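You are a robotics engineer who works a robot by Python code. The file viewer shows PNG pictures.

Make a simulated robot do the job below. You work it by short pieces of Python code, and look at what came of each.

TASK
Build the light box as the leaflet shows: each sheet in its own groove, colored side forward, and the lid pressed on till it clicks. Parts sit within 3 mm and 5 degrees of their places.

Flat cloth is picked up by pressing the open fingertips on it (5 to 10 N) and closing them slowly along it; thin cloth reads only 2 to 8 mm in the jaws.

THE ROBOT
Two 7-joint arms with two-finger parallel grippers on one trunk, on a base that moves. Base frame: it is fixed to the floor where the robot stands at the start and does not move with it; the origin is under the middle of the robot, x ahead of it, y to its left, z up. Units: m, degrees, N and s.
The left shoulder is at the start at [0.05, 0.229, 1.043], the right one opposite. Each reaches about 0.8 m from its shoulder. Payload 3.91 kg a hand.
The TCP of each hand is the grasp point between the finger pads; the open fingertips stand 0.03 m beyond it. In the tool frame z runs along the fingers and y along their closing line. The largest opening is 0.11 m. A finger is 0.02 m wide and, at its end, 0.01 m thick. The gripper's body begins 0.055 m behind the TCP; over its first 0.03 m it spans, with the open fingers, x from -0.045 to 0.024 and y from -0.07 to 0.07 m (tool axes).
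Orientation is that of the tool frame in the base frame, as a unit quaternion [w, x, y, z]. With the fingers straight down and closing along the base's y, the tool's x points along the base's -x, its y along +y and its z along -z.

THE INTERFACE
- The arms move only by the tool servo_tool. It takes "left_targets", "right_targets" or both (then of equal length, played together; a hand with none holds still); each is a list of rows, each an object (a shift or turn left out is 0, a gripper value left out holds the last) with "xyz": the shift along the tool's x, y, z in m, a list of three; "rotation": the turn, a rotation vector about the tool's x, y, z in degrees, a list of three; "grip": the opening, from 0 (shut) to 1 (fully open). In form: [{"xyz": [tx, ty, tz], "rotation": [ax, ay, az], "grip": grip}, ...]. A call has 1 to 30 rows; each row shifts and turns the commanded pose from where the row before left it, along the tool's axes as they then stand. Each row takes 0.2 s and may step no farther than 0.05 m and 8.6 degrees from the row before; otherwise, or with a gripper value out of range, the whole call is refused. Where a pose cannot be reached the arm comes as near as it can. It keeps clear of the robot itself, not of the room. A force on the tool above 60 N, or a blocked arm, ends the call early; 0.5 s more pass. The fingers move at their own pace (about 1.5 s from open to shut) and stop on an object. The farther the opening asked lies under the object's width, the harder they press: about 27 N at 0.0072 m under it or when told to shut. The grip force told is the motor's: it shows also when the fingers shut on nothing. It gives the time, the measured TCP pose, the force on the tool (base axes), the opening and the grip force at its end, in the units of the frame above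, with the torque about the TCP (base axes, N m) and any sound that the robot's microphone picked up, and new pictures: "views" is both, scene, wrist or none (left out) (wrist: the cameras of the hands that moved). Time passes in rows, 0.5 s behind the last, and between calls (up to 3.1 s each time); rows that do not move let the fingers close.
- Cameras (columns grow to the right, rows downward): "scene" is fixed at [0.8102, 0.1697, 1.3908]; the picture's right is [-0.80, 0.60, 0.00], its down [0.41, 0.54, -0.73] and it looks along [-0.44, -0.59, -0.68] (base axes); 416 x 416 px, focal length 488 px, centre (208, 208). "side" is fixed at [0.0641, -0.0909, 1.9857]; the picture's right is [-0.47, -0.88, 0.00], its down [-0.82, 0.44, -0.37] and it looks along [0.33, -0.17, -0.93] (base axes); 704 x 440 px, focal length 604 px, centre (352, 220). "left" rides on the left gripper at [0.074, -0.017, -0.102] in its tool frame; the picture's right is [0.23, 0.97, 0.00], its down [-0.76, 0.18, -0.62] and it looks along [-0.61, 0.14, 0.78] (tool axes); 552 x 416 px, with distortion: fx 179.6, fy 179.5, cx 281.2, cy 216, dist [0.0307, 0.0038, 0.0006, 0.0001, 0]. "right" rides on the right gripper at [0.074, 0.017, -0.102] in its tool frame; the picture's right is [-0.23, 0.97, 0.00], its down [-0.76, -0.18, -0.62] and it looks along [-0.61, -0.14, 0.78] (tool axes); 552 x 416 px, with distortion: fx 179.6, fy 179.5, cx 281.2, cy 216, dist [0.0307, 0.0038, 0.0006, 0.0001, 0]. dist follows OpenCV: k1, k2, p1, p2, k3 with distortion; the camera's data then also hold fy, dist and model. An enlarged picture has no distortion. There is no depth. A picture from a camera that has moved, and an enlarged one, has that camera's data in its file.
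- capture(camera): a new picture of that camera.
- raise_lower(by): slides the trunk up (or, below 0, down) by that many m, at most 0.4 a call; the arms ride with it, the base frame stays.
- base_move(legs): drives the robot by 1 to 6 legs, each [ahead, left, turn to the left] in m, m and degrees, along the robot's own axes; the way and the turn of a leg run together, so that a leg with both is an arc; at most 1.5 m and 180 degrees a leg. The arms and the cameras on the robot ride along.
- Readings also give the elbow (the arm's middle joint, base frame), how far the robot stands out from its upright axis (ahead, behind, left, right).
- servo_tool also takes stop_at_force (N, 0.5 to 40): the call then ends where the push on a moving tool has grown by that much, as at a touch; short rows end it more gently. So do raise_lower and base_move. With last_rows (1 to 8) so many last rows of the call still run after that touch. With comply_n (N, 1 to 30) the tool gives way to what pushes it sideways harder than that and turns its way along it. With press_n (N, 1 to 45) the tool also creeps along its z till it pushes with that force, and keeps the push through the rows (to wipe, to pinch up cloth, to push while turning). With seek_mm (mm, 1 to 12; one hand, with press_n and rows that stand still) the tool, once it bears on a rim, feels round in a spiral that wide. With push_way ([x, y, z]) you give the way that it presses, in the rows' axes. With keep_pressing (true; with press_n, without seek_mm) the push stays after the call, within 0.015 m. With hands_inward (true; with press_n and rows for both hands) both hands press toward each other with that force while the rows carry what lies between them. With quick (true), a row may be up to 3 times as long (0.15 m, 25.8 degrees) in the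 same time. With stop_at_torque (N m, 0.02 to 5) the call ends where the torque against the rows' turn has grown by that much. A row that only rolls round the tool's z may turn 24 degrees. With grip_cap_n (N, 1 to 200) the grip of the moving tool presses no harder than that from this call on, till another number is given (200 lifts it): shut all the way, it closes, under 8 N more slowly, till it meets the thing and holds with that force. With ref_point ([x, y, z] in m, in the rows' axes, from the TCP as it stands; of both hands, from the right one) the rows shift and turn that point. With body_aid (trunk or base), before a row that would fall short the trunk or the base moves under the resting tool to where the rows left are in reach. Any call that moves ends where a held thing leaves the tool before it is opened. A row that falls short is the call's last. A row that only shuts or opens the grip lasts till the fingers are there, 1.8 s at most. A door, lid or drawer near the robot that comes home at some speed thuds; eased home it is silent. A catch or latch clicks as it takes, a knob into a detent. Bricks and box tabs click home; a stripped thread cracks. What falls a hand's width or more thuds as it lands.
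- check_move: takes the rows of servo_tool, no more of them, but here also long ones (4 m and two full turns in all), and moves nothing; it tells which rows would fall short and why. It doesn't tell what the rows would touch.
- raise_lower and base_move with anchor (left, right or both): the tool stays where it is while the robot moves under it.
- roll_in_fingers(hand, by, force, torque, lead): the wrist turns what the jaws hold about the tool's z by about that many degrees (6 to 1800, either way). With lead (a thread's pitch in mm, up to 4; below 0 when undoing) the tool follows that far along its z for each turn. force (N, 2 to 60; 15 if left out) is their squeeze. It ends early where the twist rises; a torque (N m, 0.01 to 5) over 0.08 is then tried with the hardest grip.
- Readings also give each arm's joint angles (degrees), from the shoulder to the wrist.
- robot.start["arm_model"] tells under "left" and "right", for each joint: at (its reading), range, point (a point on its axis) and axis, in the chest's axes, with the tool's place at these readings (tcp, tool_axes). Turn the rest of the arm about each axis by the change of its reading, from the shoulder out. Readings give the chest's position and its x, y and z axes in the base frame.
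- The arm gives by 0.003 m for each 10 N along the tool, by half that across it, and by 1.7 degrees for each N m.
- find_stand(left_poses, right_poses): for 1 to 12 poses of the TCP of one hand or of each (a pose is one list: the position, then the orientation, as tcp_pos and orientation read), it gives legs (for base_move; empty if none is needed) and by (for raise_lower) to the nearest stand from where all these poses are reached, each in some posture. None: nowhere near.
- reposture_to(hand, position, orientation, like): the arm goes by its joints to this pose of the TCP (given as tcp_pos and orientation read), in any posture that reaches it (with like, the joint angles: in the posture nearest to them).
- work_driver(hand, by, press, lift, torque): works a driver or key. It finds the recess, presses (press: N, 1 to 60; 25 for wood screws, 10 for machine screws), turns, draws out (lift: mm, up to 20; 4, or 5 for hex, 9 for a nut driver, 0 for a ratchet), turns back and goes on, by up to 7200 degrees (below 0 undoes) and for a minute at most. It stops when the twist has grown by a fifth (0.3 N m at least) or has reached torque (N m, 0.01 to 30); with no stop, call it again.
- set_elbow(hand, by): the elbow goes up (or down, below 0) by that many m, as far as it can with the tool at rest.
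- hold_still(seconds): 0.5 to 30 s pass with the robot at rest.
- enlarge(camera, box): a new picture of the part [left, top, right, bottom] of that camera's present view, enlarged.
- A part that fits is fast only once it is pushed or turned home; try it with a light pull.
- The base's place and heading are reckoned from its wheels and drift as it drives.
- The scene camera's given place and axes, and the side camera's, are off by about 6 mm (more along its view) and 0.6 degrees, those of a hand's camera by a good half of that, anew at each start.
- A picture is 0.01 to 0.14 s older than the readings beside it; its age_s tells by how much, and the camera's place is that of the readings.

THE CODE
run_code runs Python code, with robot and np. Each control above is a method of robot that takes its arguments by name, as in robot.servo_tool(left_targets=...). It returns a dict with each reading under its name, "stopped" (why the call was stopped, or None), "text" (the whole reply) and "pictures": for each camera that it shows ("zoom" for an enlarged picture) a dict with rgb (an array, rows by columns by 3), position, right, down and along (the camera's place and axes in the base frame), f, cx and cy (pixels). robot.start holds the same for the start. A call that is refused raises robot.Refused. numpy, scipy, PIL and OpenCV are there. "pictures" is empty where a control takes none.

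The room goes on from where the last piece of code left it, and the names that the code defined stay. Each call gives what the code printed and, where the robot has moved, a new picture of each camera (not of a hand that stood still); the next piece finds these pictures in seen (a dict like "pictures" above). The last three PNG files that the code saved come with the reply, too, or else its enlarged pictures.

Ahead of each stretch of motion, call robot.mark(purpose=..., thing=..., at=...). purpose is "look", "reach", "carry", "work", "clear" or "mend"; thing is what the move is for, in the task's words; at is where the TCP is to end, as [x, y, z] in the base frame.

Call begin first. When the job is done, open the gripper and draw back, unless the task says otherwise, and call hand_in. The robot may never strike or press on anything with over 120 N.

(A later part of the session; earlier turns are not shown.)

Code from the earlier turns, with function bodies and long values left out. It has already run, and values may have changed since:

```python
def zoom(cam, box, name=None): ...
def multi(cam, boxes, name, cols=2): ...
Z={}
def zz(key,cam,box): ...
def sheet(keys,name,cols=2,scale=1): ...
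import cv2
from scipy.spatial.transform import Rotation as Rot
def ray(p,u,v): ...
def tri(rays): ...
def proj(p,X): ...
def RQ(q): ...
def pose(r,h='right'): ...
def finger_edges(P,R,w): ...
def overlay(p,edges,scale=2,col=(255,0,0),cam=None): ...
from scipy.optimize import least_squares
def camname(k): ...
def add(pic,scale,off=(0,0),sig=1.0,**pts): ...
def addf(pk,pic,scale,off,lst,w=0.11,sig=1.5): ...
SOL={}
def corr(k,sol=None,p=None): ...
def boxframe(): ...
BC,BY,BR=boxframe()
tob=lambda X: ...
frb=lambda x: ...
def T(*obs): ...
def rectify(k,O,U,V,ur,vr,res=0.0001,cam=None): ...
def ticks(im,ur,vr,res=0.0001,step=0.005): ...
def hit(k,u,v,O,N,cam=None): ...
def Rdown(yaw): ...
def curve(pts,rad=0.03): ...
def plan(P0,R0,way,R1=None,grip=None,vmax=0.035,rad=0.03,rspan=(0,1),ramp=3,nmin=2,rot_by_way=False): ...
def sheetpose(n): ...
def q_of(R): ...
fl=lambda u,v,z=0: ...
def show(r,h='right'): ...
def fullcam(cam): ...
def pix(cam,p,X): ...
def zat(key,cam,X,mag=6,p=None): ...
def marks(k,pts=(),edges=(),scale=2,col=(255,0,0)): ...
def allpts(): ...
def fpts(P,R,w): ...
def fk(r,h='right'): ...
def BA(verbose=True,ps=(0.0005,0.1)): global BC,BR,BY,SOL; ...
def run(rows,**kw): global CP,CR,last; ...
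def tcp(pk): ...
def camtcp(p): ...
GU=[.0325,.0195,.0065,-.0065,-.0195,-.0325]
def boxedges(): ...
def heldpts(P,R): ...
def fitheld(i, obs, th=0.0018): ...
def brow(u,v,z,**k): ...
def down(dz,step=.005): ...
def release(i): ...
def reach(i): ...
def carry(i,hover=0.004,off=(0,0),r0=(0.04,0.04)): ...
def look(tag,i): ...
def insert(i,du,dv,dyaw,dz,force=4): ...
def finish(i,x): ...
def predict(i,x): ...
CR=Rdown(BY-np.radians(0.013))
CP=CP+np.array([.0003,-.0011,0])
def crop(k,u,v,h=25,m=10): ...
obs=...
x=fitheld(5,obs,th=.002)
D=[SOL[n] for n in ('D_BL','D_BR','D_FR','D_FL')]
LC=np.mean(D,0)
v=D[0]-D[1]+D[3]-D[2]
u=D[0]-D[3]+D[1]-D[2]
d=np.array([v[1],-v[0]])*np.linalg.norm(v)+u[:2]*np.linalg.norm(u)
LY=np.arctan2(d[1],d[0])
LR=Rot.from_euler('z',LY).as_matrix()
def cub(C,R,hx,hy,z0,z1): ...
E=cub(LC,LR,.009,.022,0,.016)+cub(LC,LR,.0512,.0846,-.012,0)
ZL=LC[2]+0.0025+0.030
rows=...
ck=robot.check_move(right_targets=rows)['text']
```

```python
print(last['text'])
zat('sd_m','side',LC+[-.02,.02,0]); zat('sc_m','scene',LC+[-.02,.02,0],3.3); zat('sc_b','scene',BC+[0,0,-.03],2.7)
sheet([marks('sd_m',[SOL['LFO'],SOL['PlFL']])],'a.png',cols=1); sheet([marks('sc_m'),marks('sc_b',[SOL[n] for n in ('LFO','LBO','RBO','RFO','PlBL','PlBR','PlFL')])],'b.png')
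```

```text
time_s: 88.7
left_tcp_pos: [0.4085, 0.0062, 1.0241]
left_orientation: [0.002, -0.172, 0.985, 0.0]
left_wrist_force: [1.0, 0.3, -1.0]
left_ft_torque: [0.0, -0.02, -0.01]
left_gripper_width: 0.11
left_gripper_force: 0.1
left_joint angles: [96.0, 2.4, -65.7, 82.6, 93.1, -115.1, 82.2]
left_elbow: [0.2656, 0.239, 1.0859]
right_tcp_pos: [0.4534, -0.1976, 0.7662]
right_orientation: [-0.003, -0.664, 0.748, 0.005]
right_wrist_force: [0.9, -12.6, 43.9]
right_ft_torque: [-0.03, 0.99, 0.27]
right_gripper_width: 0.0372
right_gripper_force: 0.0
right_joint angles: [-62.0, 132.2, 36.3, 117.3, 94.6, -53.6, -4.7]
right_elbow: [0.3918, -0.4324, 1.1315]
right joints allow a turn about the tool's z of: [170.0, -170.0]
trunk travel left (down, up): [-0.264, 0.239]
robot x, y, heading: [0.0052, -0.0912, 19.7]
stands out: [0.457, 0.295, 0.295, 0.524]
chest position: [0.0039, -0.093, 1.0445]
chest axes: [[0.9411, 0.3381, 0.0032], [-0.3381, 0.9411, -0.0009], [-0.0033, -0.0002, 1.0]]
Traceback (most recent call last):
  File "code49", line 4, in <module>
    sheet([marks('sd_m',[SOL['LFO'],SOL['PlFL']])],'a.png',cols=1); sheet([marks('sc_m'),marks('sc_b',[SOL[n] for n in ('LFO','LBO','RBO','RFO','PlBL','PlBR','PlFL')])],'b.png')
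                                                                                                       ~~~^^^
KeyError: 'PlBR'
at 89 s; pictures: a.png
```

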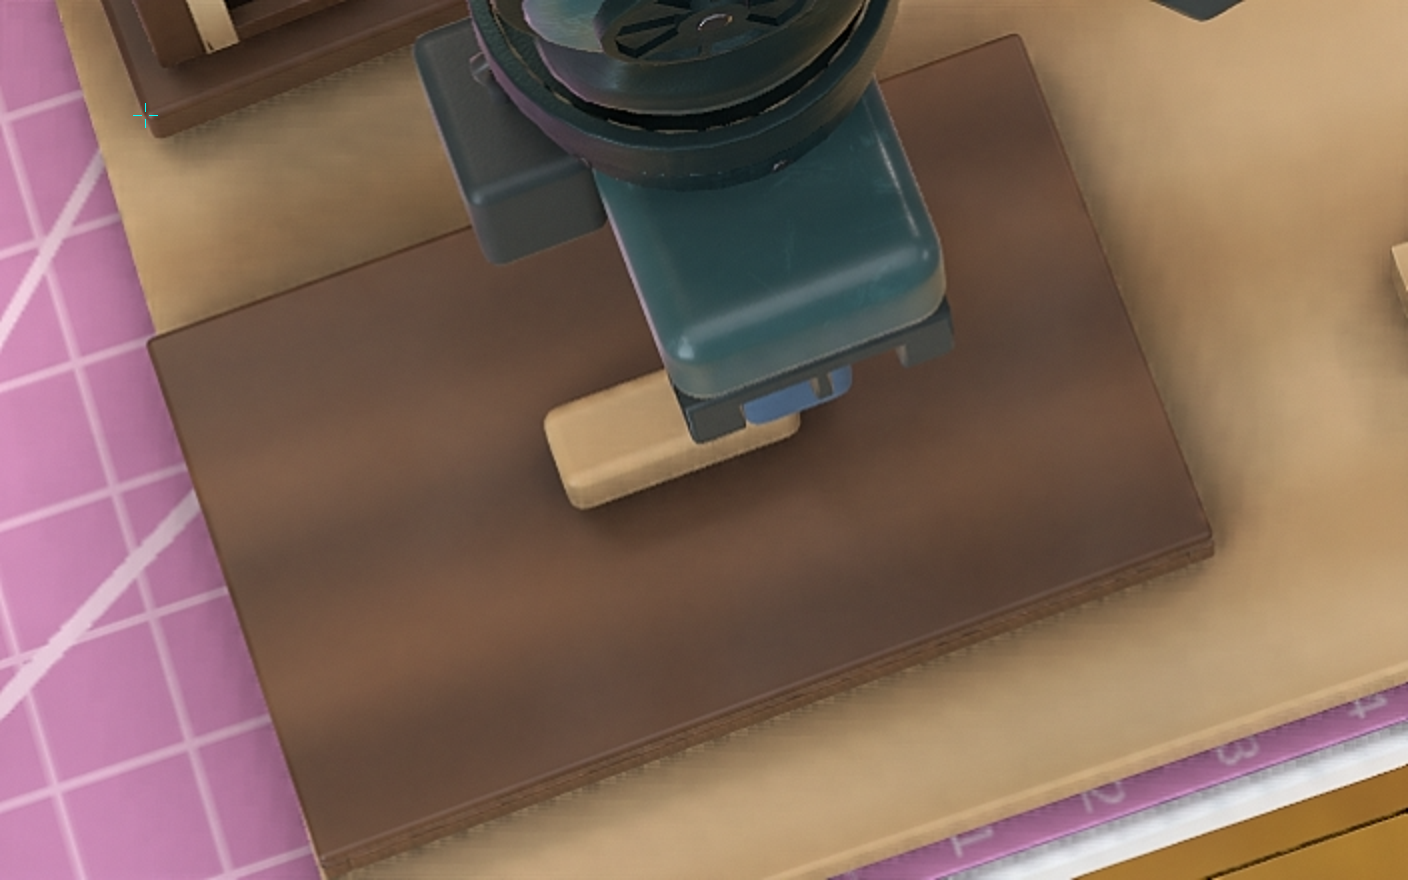

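```python
def lidfrom(D):
    C=np.mean(D,0); v=D[0]-D[1]+D[3]-D[2]; u=D[0]-D[3]+D[1]-D[2]
    d=np.array([v[1],-v[0]])*np.linalg.norm(v)+u[:2]*np.linalg.norm(u); y=np.arctan2(d[1],d[0]); print(C,np.degrees(y),np.linalg.norm(u)/2,np.linalg.norm(v)/2)
    return C,y,Rot.from_euler('z',y).as_matrix()
LC0=LC.copy()
LC,LY,LR=lidfrom([hit('sd_m',u/2,v/2,LC0,[0,0,1]) for u,v in [(146,340),(1019,33),(1214,537),(321,860)]])
assert np.linalg.norm(LC-LC0)<0.05
rows=plan(CP,CR,[[CP[0],CP[1],0.776],[LC[0],LC[1],0.776]],Rdown(LY),grip=0.42,vmax=0.013,rad=[(0.007,0.012)],rspan=(0.5,1),ramp=2)
rows[0].pop('grip'); rows[1].pop('grip')
ck=robot.check_move(right_targets=rows+[{'xyz':[0,0,.026]}])['text']; print(len(rows),ck); assert 'every row' in ck
robot.mark(purpose='mend',thing='lid',at=[LC[0],LC[1],0.776])
run(rows); print('fk-cmd',(fk(last)[0]-CP)*1000)
E=cub(LC,LR,.008,.022,0,.016)+cub(LC,LR,.0511,.0843,-.013,0)
P,R=pose(last); zat('sc_l','scene',LC,4); zat('rl_a','right',LC,2.5)
sheet([marks('sc_l',fpts(P,R,last['right_gripper_width']),E),marks('rl_a',edges=E,scale=1.5)],'a.png')
```

```text
[ 0.4362 -0.1728  0.7174] -7.648166339083258 0.10269825469860577 0.16876089553195855
6 every row is in reach
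t 90.2 stop None P [ 0.4363 -0.1721  0.7758] rot vs box [ 0.09 -0.08 -1.7 ] F [0.1, 0.8, 0.2] T [0.02, 0.03, 0.0] w 0.0466 0.0
  J [-60.9, 136.3, 37.9, 120.7, 93.9, -53.5, 3.5] elbow [0.3968, -0.4122, 1.1416] chest [0.0063, -0.0918, 1.0446] [0.0052, -0.0911, 19.7] {"right joints allow a turn about the tool's z of": [170.0, -170.0]}
  meas-cmd mm [ 0.1484  0.7409 -0.2   ] deg [ 0.0755 -0.0863  0.1063]
fk-cmd [0.3766 0.4878 0.5771]
at 90 s; pictures: scene, right, side, a.png
```

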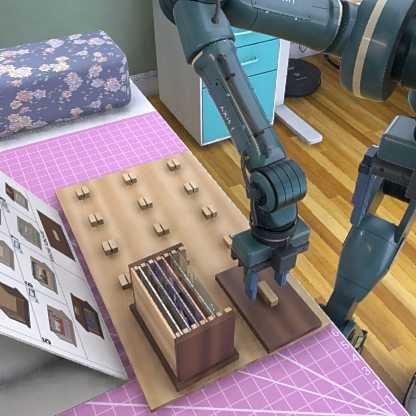

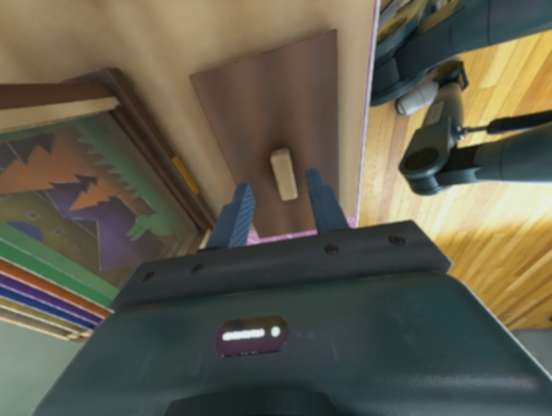

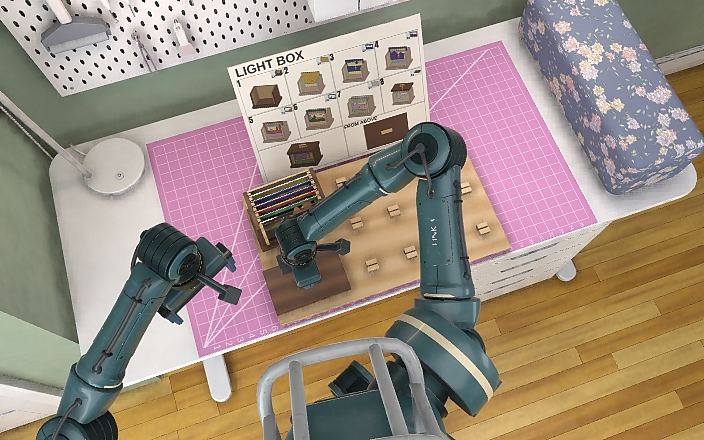

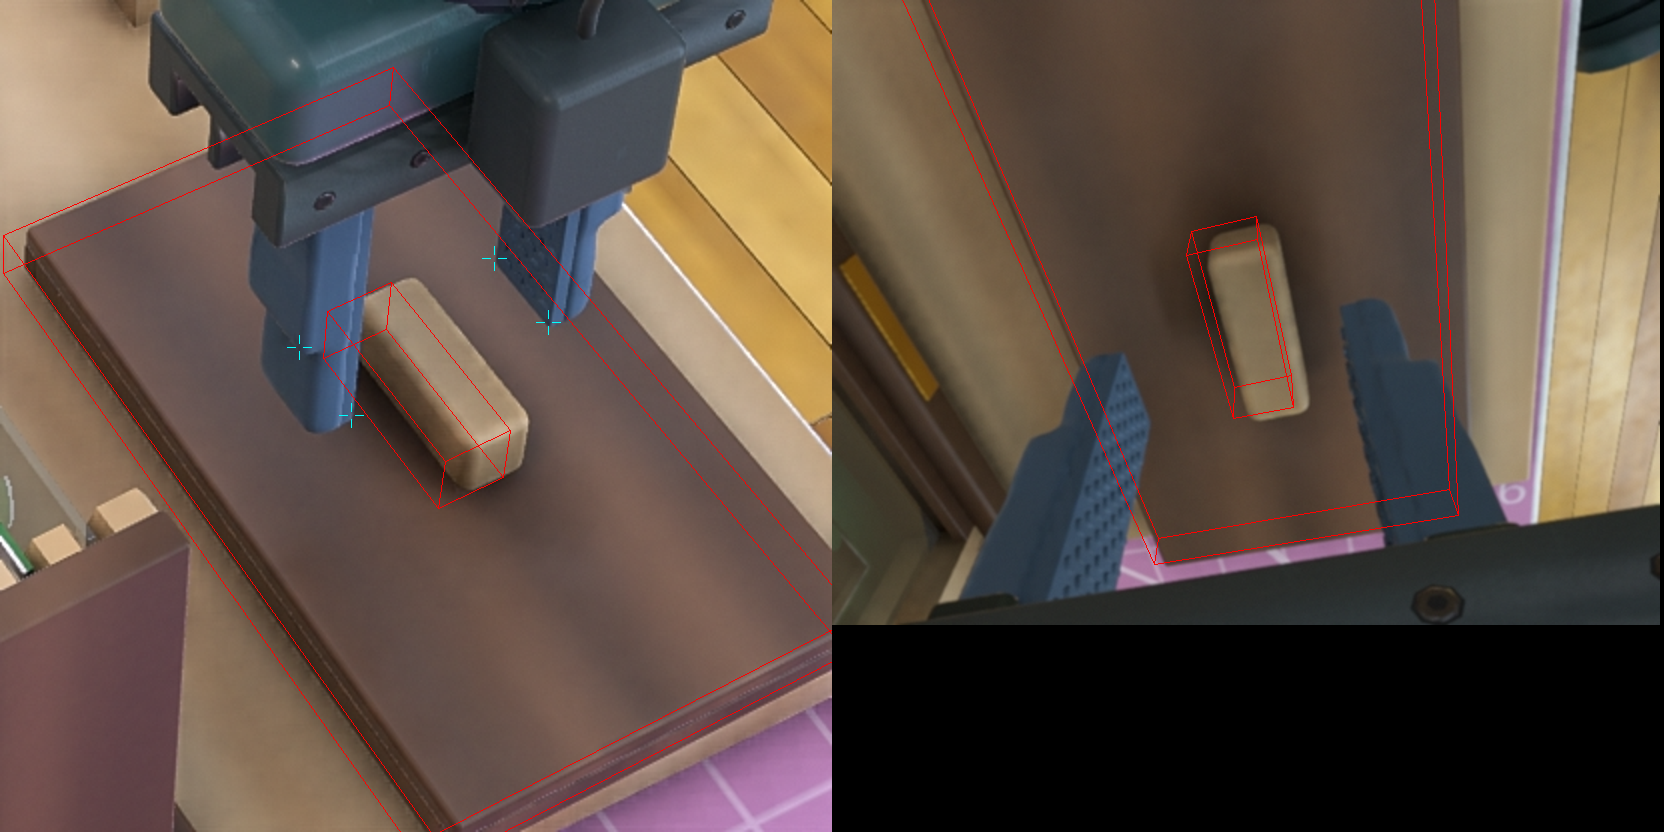

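```python
old=Z['sc_l']['rgb'].astype(float); zat('sc_l','scene',LC,4)
print('shift px',cv2.phaseCorrelate(old.mean(2)[180:400,60:400],Z['sc_l']['rgb'].astype(float).mean(2)[180:400,60:400]))
zat('sd_m','side',LC)
sheet([marks('sd_m',[SOL['PlFL']])],'a.png',cols=1); sheet([marks('sc_l',edges=E)],'b.png',cols=1)
```

```text
shift px ((-0.0008138085032385334, 0.5134491631765741), 1.0008759805234657)
at 90 s; pictures: a.png, b.png
```

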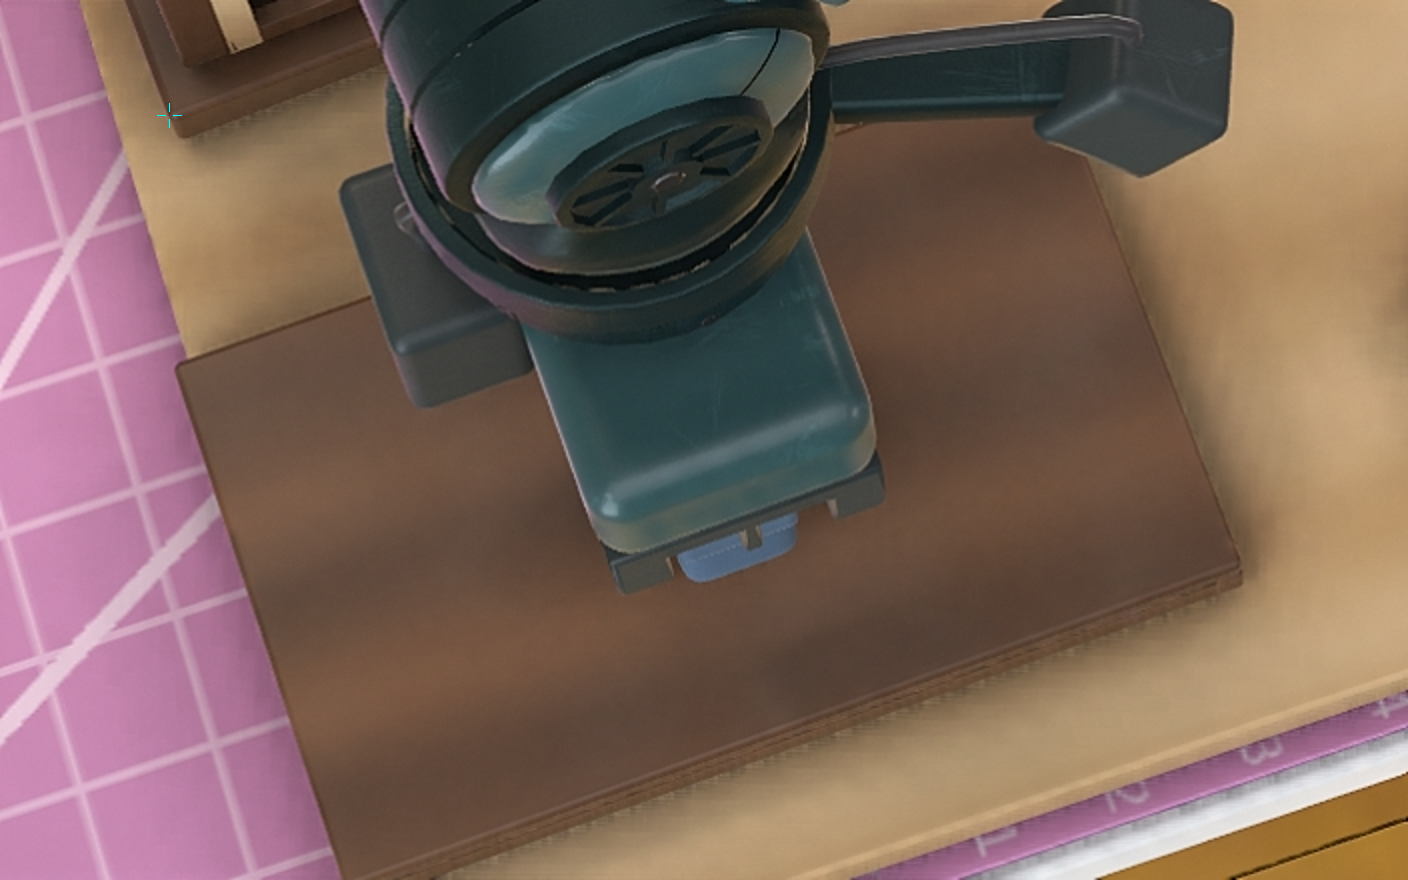

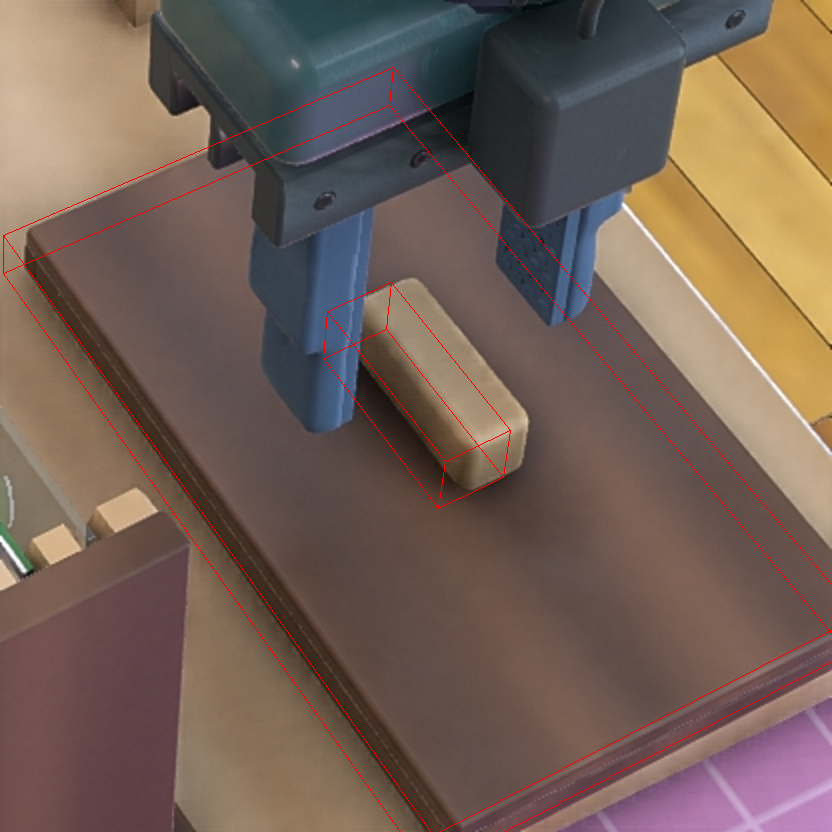

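```python
a=hit('sd_m',174/2,365/2,LC0,[0,0,1]); b=hit('sd_m',1242/2,567/2,LC0,[0,0,1]); LC=(a+b)/2
dg=a-b; LY=np.arctan2(dg[1],dg[0])-np.arctan2(.1688,.1027); LR=Rot.from_euler('z',LY).as_matrix(); print(LC,np.degrees(LY),np.linalg.norm(dg),np.hypot(.1688,.1027))
assert abs(np.degrees(LY)+7.7)<1.5
robot.mark(purpose='reach',thing='lid',at=[LC[0],LC[1],ZL])
tgt=np.array([LC[0],LC[1]-.0005,ZL])
run(plan(CP,CR,[tgt+[0,0,.012],tgt],Rdown(LY),vmax=0.005,rad=0.006,ramp=1),stop_at_force=5)
if not last['stopped']:
    run([{'grip':0.0}]); print('fk-cmd',(fk(last)[0]-CP)*1000)
E=cub(LC,LR,.0511,.0843,-.013,0)
P,R=pose(last); zat('sc_l','scene',LC,4); zat('rl_a','right',LC,2.5)
sheet([marks('sc_l',edges=E),marks('rl_a',edges=E,scale=1.5)],'a.png')
```

```text
[ 0.4312 -0.1711  0.7174] -7.903169773550824 0.19773066083364485 0.19758727185727323
t 92.0 stop None P [ 0.4314 -0.1721  0.7501] rot vs box [ 0.    0.   -2.27] F [0.0, 0.6, 0.3] T [0.01, 0.01, -0.01] w 0.0466 0.0
  J [-64.7, 138.1, 36.7, 120.1, 89.8, -50.3, 7.1] elbow [0.4058, -0.4039, 1.1302] chest [0.0064, -0.0919, 1.0446] [0.0052, -0.0911, 19.7] {"right joints allow a turn about the tool's z of": [160.0, -170.0]}
  meas-cmd mm [ 0.1936 -0.5229  0.2031] deg [ 0.      0.     -0.2103]
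t 93.0 stop None P [ 0.4315 -0.172   0.7502] rot vs box [ 0.    0.   -2.27] F [-0.4, -0.6, -0.8] T [0.04, 0.04, -0.01] w 0.0152 27.3
  J [-64.7, 138.0, 36.7, 120.1, 89.8, -50.3, 7.1] elbow [0.4058, -0.4039, 1.1302] chest [0.0064, -0.0919, 1.0446] [0.0052, -0.0911, 19.7] {'left_mean force': [0.05, -0.29, -0.01], 'right_mean force': [0.22, 0.01, 0.0], "right joints allow a turn about the tool's z of": [160.0, -170.0]}
  meas-cmd mm [ 0.2936 -0.4229  0.3031] deg [ 0.      0.     -0.2103]
fk-cmd [-0.1049  0.0433  0.4206]
at 93 s; pictures: scene, right, side, a.png
```

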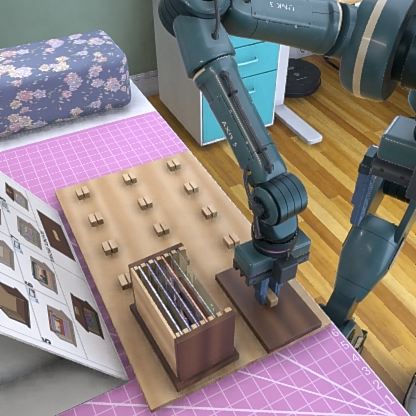

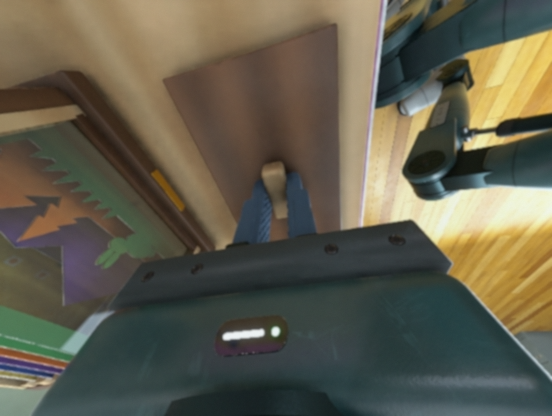

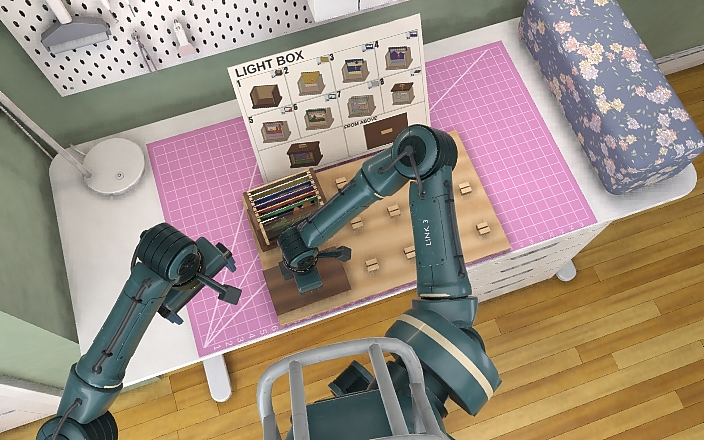

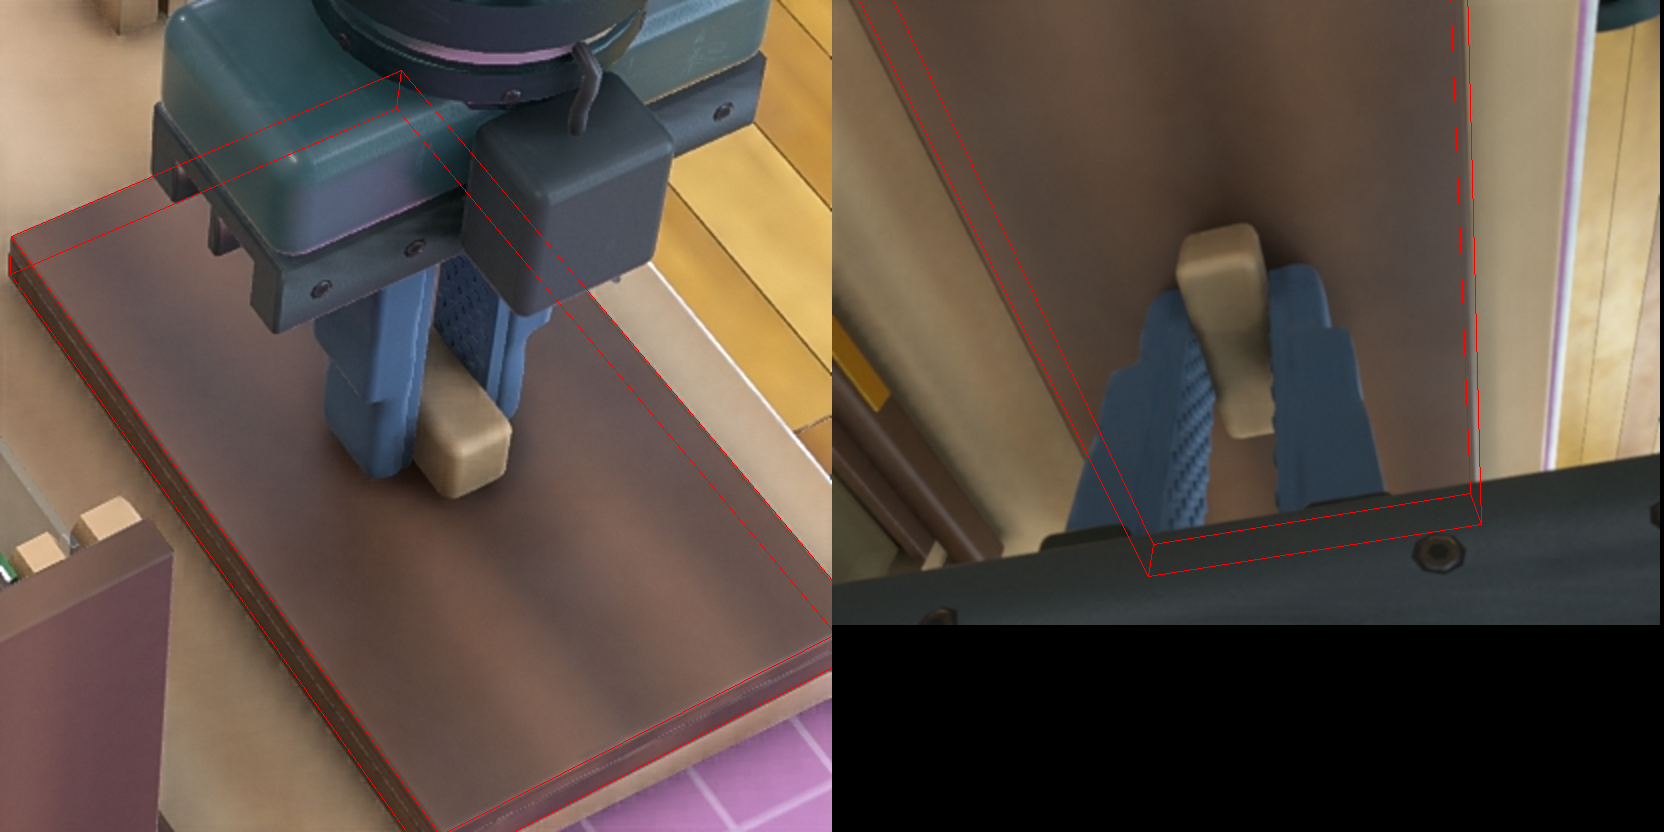

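```python
HL=ZL-0.7043; g=frb([0,-.0006,HL+.009]); zt=BC[2]+HL+.032
rows=plan(CP,CR,[[CP[0],CP[1],zt],[g[0],g[1],zt],g],Rdown(BY),vmax=0.028,rad=[(0.08,0.06),(0.05,0.016)],rspan=(0.2,0.8),ramp=4)+[{'xyz':[0,0,.003]},{'xyz':[0,0,.002]}]
ck=robot.check_move(right_targets=rows)['text']; print(len(rows),ck); assert 'every row' in ck
robot.mark(purpose='carry',thing='lid',at=list(frb([0,0,HL-.008])))
run(rows); P,R=pose(last); print('tcp',tob(P)*1000,'fk',tob(fk(last)[0])*1000,'cmd',tob(CP)*1000)
def lidlook():
    zat('sd_n','side',frb([-.012,0,0])); zat('sc_n1','scene',frb([0,.08,0]),5); zat('sc_n2','scene',frb([.03,.07,-.08]),5); zat('sc_n3','scene',frb([.04,-.07,0]),6); zat('rn_a','right',frb([0,-.08,.01]),2.5)
    pl=[SOL[n] for n in('PlBL','PlFL','PlFR')]
    sheet([marks('sd_n',pl)],'a.png',cols=1); sheet([marks('sc_n1'),marks('sc_n2',pl),marks('sc_n3'),marks('rn_a',scale=1.5)],'b.png')
lidlook()
```

```text
17 every row is in reach
t 96.7 stop None P [ 0.5817 -0.2043  0.8704] rot vs box [0.16 0.01 0.09] F [0.3, 0.0, 0.5] T [-0.01, 0.04, 0.0] w 0.0152 26.6
  J [-57.7, 135.3, 44.6, 90.5, 113.6, -69.9, -32.1] elbow [0.3932, -0.4183, 1.154] chest [0.007, -0.0935, 1.0445] [0.0052, -0.0911, 19.7] {"right joints allow a turn about the tool's z of": [210.0, -140.0]}
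  meas-cmd mm [ 1.1947  0.0179 -0.8483] deg [ 0.1618 -0.0083  0.0898]
tcp [ 1.1867 -0.4606 48.7486] fk [ 0.812  -1.2285 48.8867] cmd [ 0.     -0.6    49.5969]
at 97 s; pictures: scene, right, side, a.png, b.png
```

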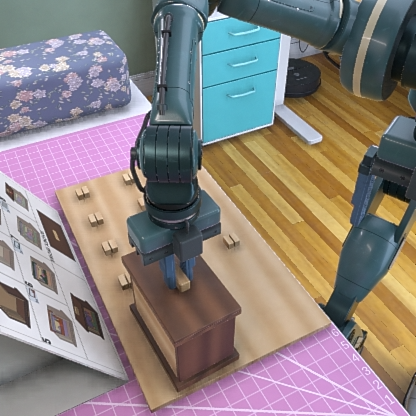

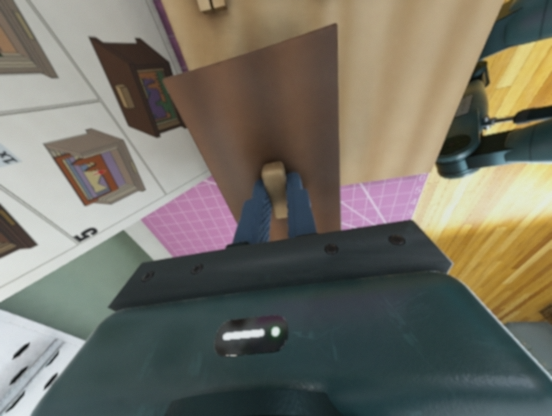

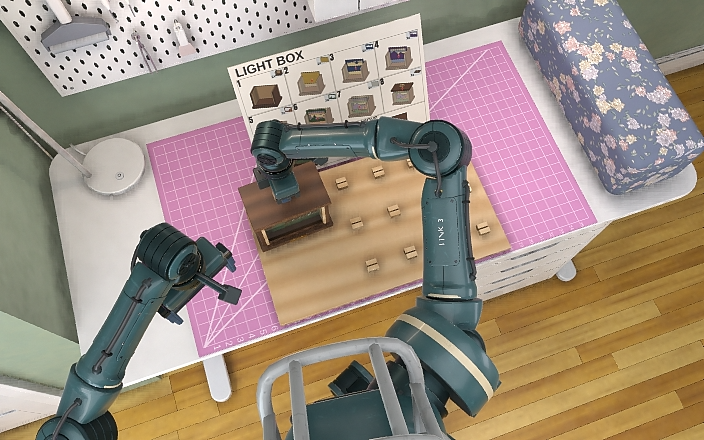

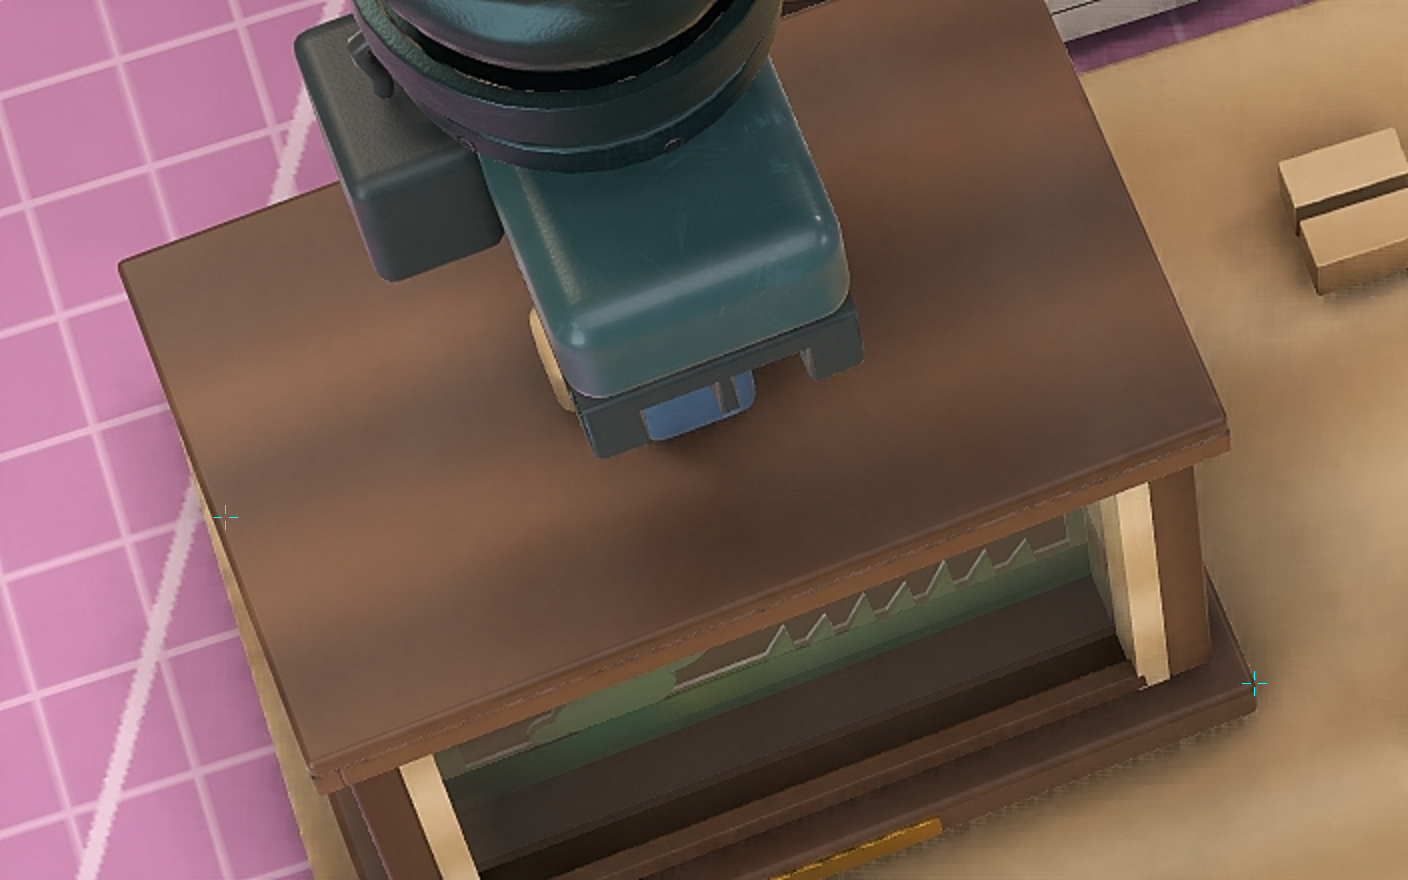

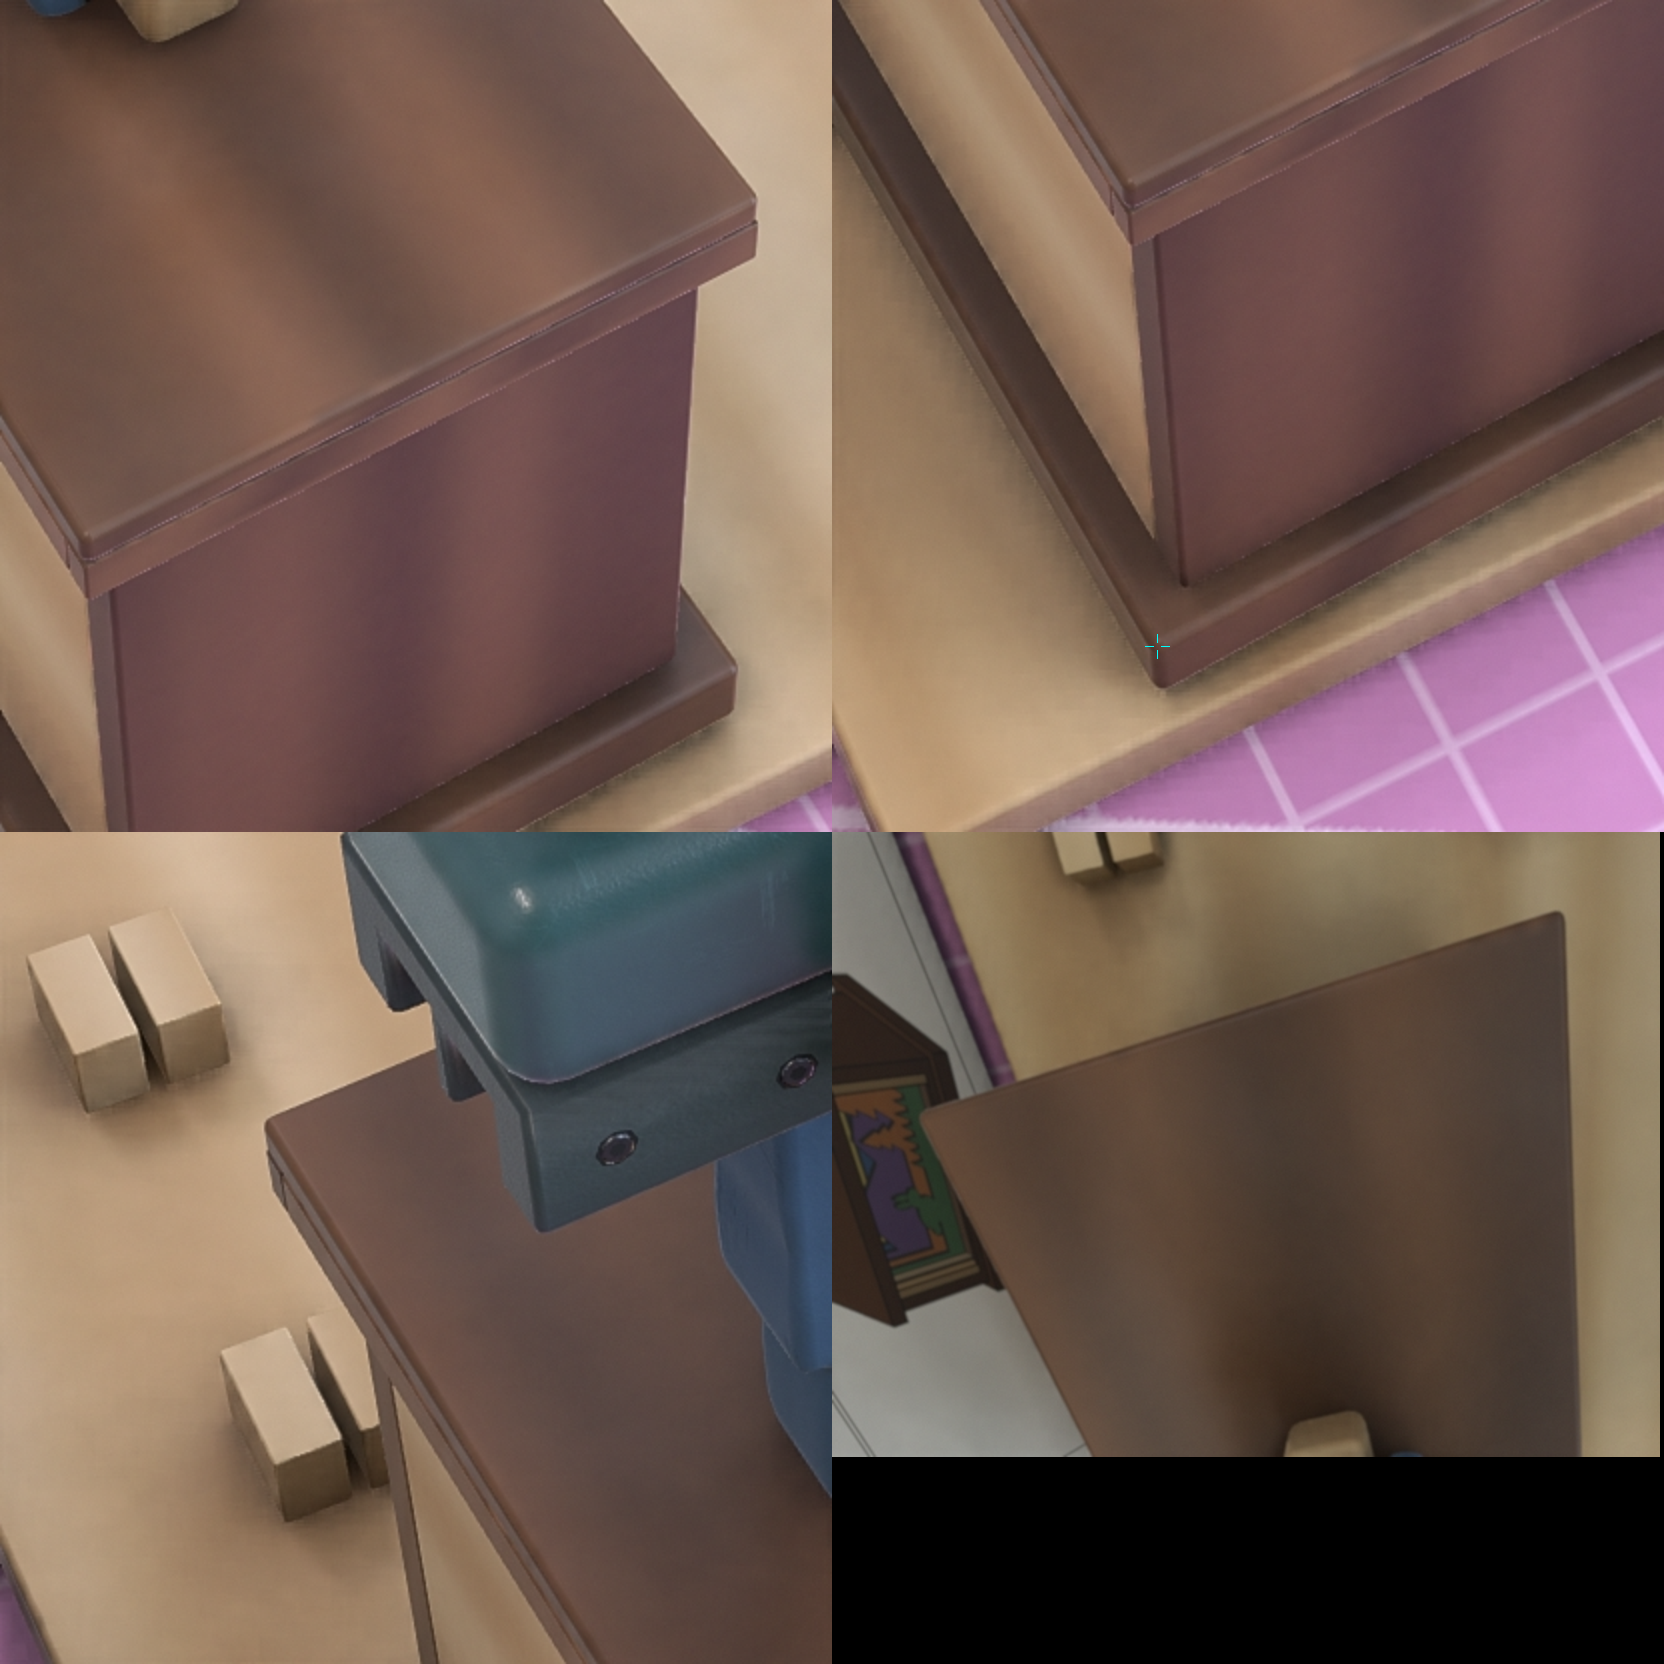

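```python
def fitlid(obs):
    def pt(x,cn): return frb(x[:3]+Rot.from_rotvec(x[3:]).apply([.0511*(1 if cn[0]=='B' else -1),.0843*(1 if cn[1]=='L' else -1),-.0125*(len(cn)>2)]))
    def res(x): return np.concatenate([proj(corr(k),pt(x,cn))-[u/2,v/2] for k,cn,u,v in obs]+[x[3:]/0.02])
    o=least_squares(res,[0,0,.016,0,0,0],x_scale=.001); x=o.x
    print('lid top centre mm',x[:3]*1000,'rot deg',np.degrees(x[3:]),'res',np.round(o.fun[:-3],1)); return x
x=fitlid([('sd_n','BL',117,264),('sd_n','FL',310,762),('sd_n','FR',1227,415),('sd_n','FLb',318,795),('sd_n','FRb',1231,449),('sc_n1','BL',86,538),('sc_n1','FL',758,198),('sc_n1','BLb',89,601),('sc_n1','FLb',757,256),('sc_n3','BR',265,1121-832)])
```

```text
lid top centre mm [ 0.7922  0.1355 17.3132] rot deg [0.041  0.1154 0.2412] res [ 0.4  0.  -0.8  2.1 -0.7  1.5  0.8 -1.4 -1.4 -1.2 -0.1  2.1 -0.5  0.4  0.9 -2.6 -2.  -1.2  0.5  0.2]
at 97 s; pictures: none, as the robot has not moved
```

```python
CPk,CRk=CP.copy(),CR.copy()
run([brow(-.0005,-.0001,-.001,rotation=[0,0,0.12]),brow(-.0001,0,-.002)]+down(.014,.002),stop_at_force=8)
print(last['text']); P,R=pose(last); print('tcp',tob(P)*1000,'fk',tob(fk(last)[0])*1000)
lidlook()
```

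```text
t 99.0 stop stopped in row 9 (right hand): the force on the tool changed by as much as was asked; the commanded pose now lies on the row's line, as far along as the tool got P [ 0.5807 -0.2047  0.8614] rot vs box [-0.24 -0.09  0.17] F [-0.2, -0.2, 1.4] T [-0.05, -0.04, 0.01] w 0.0152 26.7
  J [-58.7, 135.6, 44.1, 90.6, 113.0, -68.8, -31.6] elbow [0.3937, -0.4162, 1.1508] chest [0.0069, -0.0935, 1.0444] [0.0052, -0.0911, 19.7] {"right joints allow a turn about the tool's z of": [210.0, -140.0], 'stopped in row 9 (right hand)': "the force on the tool changed by as much as was asked; the commanded pose now lies on the row's line, as far along as the tool got"}
  meas-cmd mm [ 0.8018 -0.3439  7.1517] deg [-0.2471 -0.0683  0.2867]
time_s: 99.0
left_tcp_pos: [0.4115, 0.0066, 1.0232]
left_orientation: [0.0, -0.173, 0.985, 0.0]
left_wrist_force: [0.2, 0.2, 0.3]
left_ft_torque: [-0.03, 0.02, -0.02]
left_gripper_width: 0.11
left_gripper_force: 0.2
left_joint angles: [96.0, 2.4, -65.6, 82.6, 93.2, -115.1, 82.2]
left_elbow: [0.2668, 0.2372, 1.085]
right_tcp_pos: [0.5807, -0.2047, 0.8614]
right_orientation: [-0.001, -0.671, 0.741, -0.002]
right_wrist_force: [-0.2, -0.2, 1.4]
right_ft_torque: [-0.05, -0.04, 0.01]
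right_gripper_width: 0.0152
right_gripper_force: 26.7
right_joint angles: [-58.7, 135.6, 44.1, 90.6, 113.0, -68.8, -31.6]
right_elbow: [0.3937, -0.4162, 1.1508]
right joints allow a turn about the tool's z of: [210.0, -140.0]
trunk travel left (down, up): [-0.265, 0.238]
robot x, y, heading: [0.0052, -0.0911, 19.7]
stands out: [0.563, 0.295, 0.295, 0.51]
chest position: [0.0069, -0.0935, 1.0444]
chest axes: [[0.941, 0.3384, 0.0001], [-0.3384, 0.941, -0.0001], [-0.0001, 0.0, 1.0]]
stopped in row 9 (right hand): the force on the tool changed by as much as was asked; the commanded pose now lies on the row's line, as far along as the tool got
tcp [ 0.2326 -0.9603 39.7486] fk [ 0.3192 -1.556  38.6135]
at 99 s; pictures: scene, right, side, a.png, b.png
```

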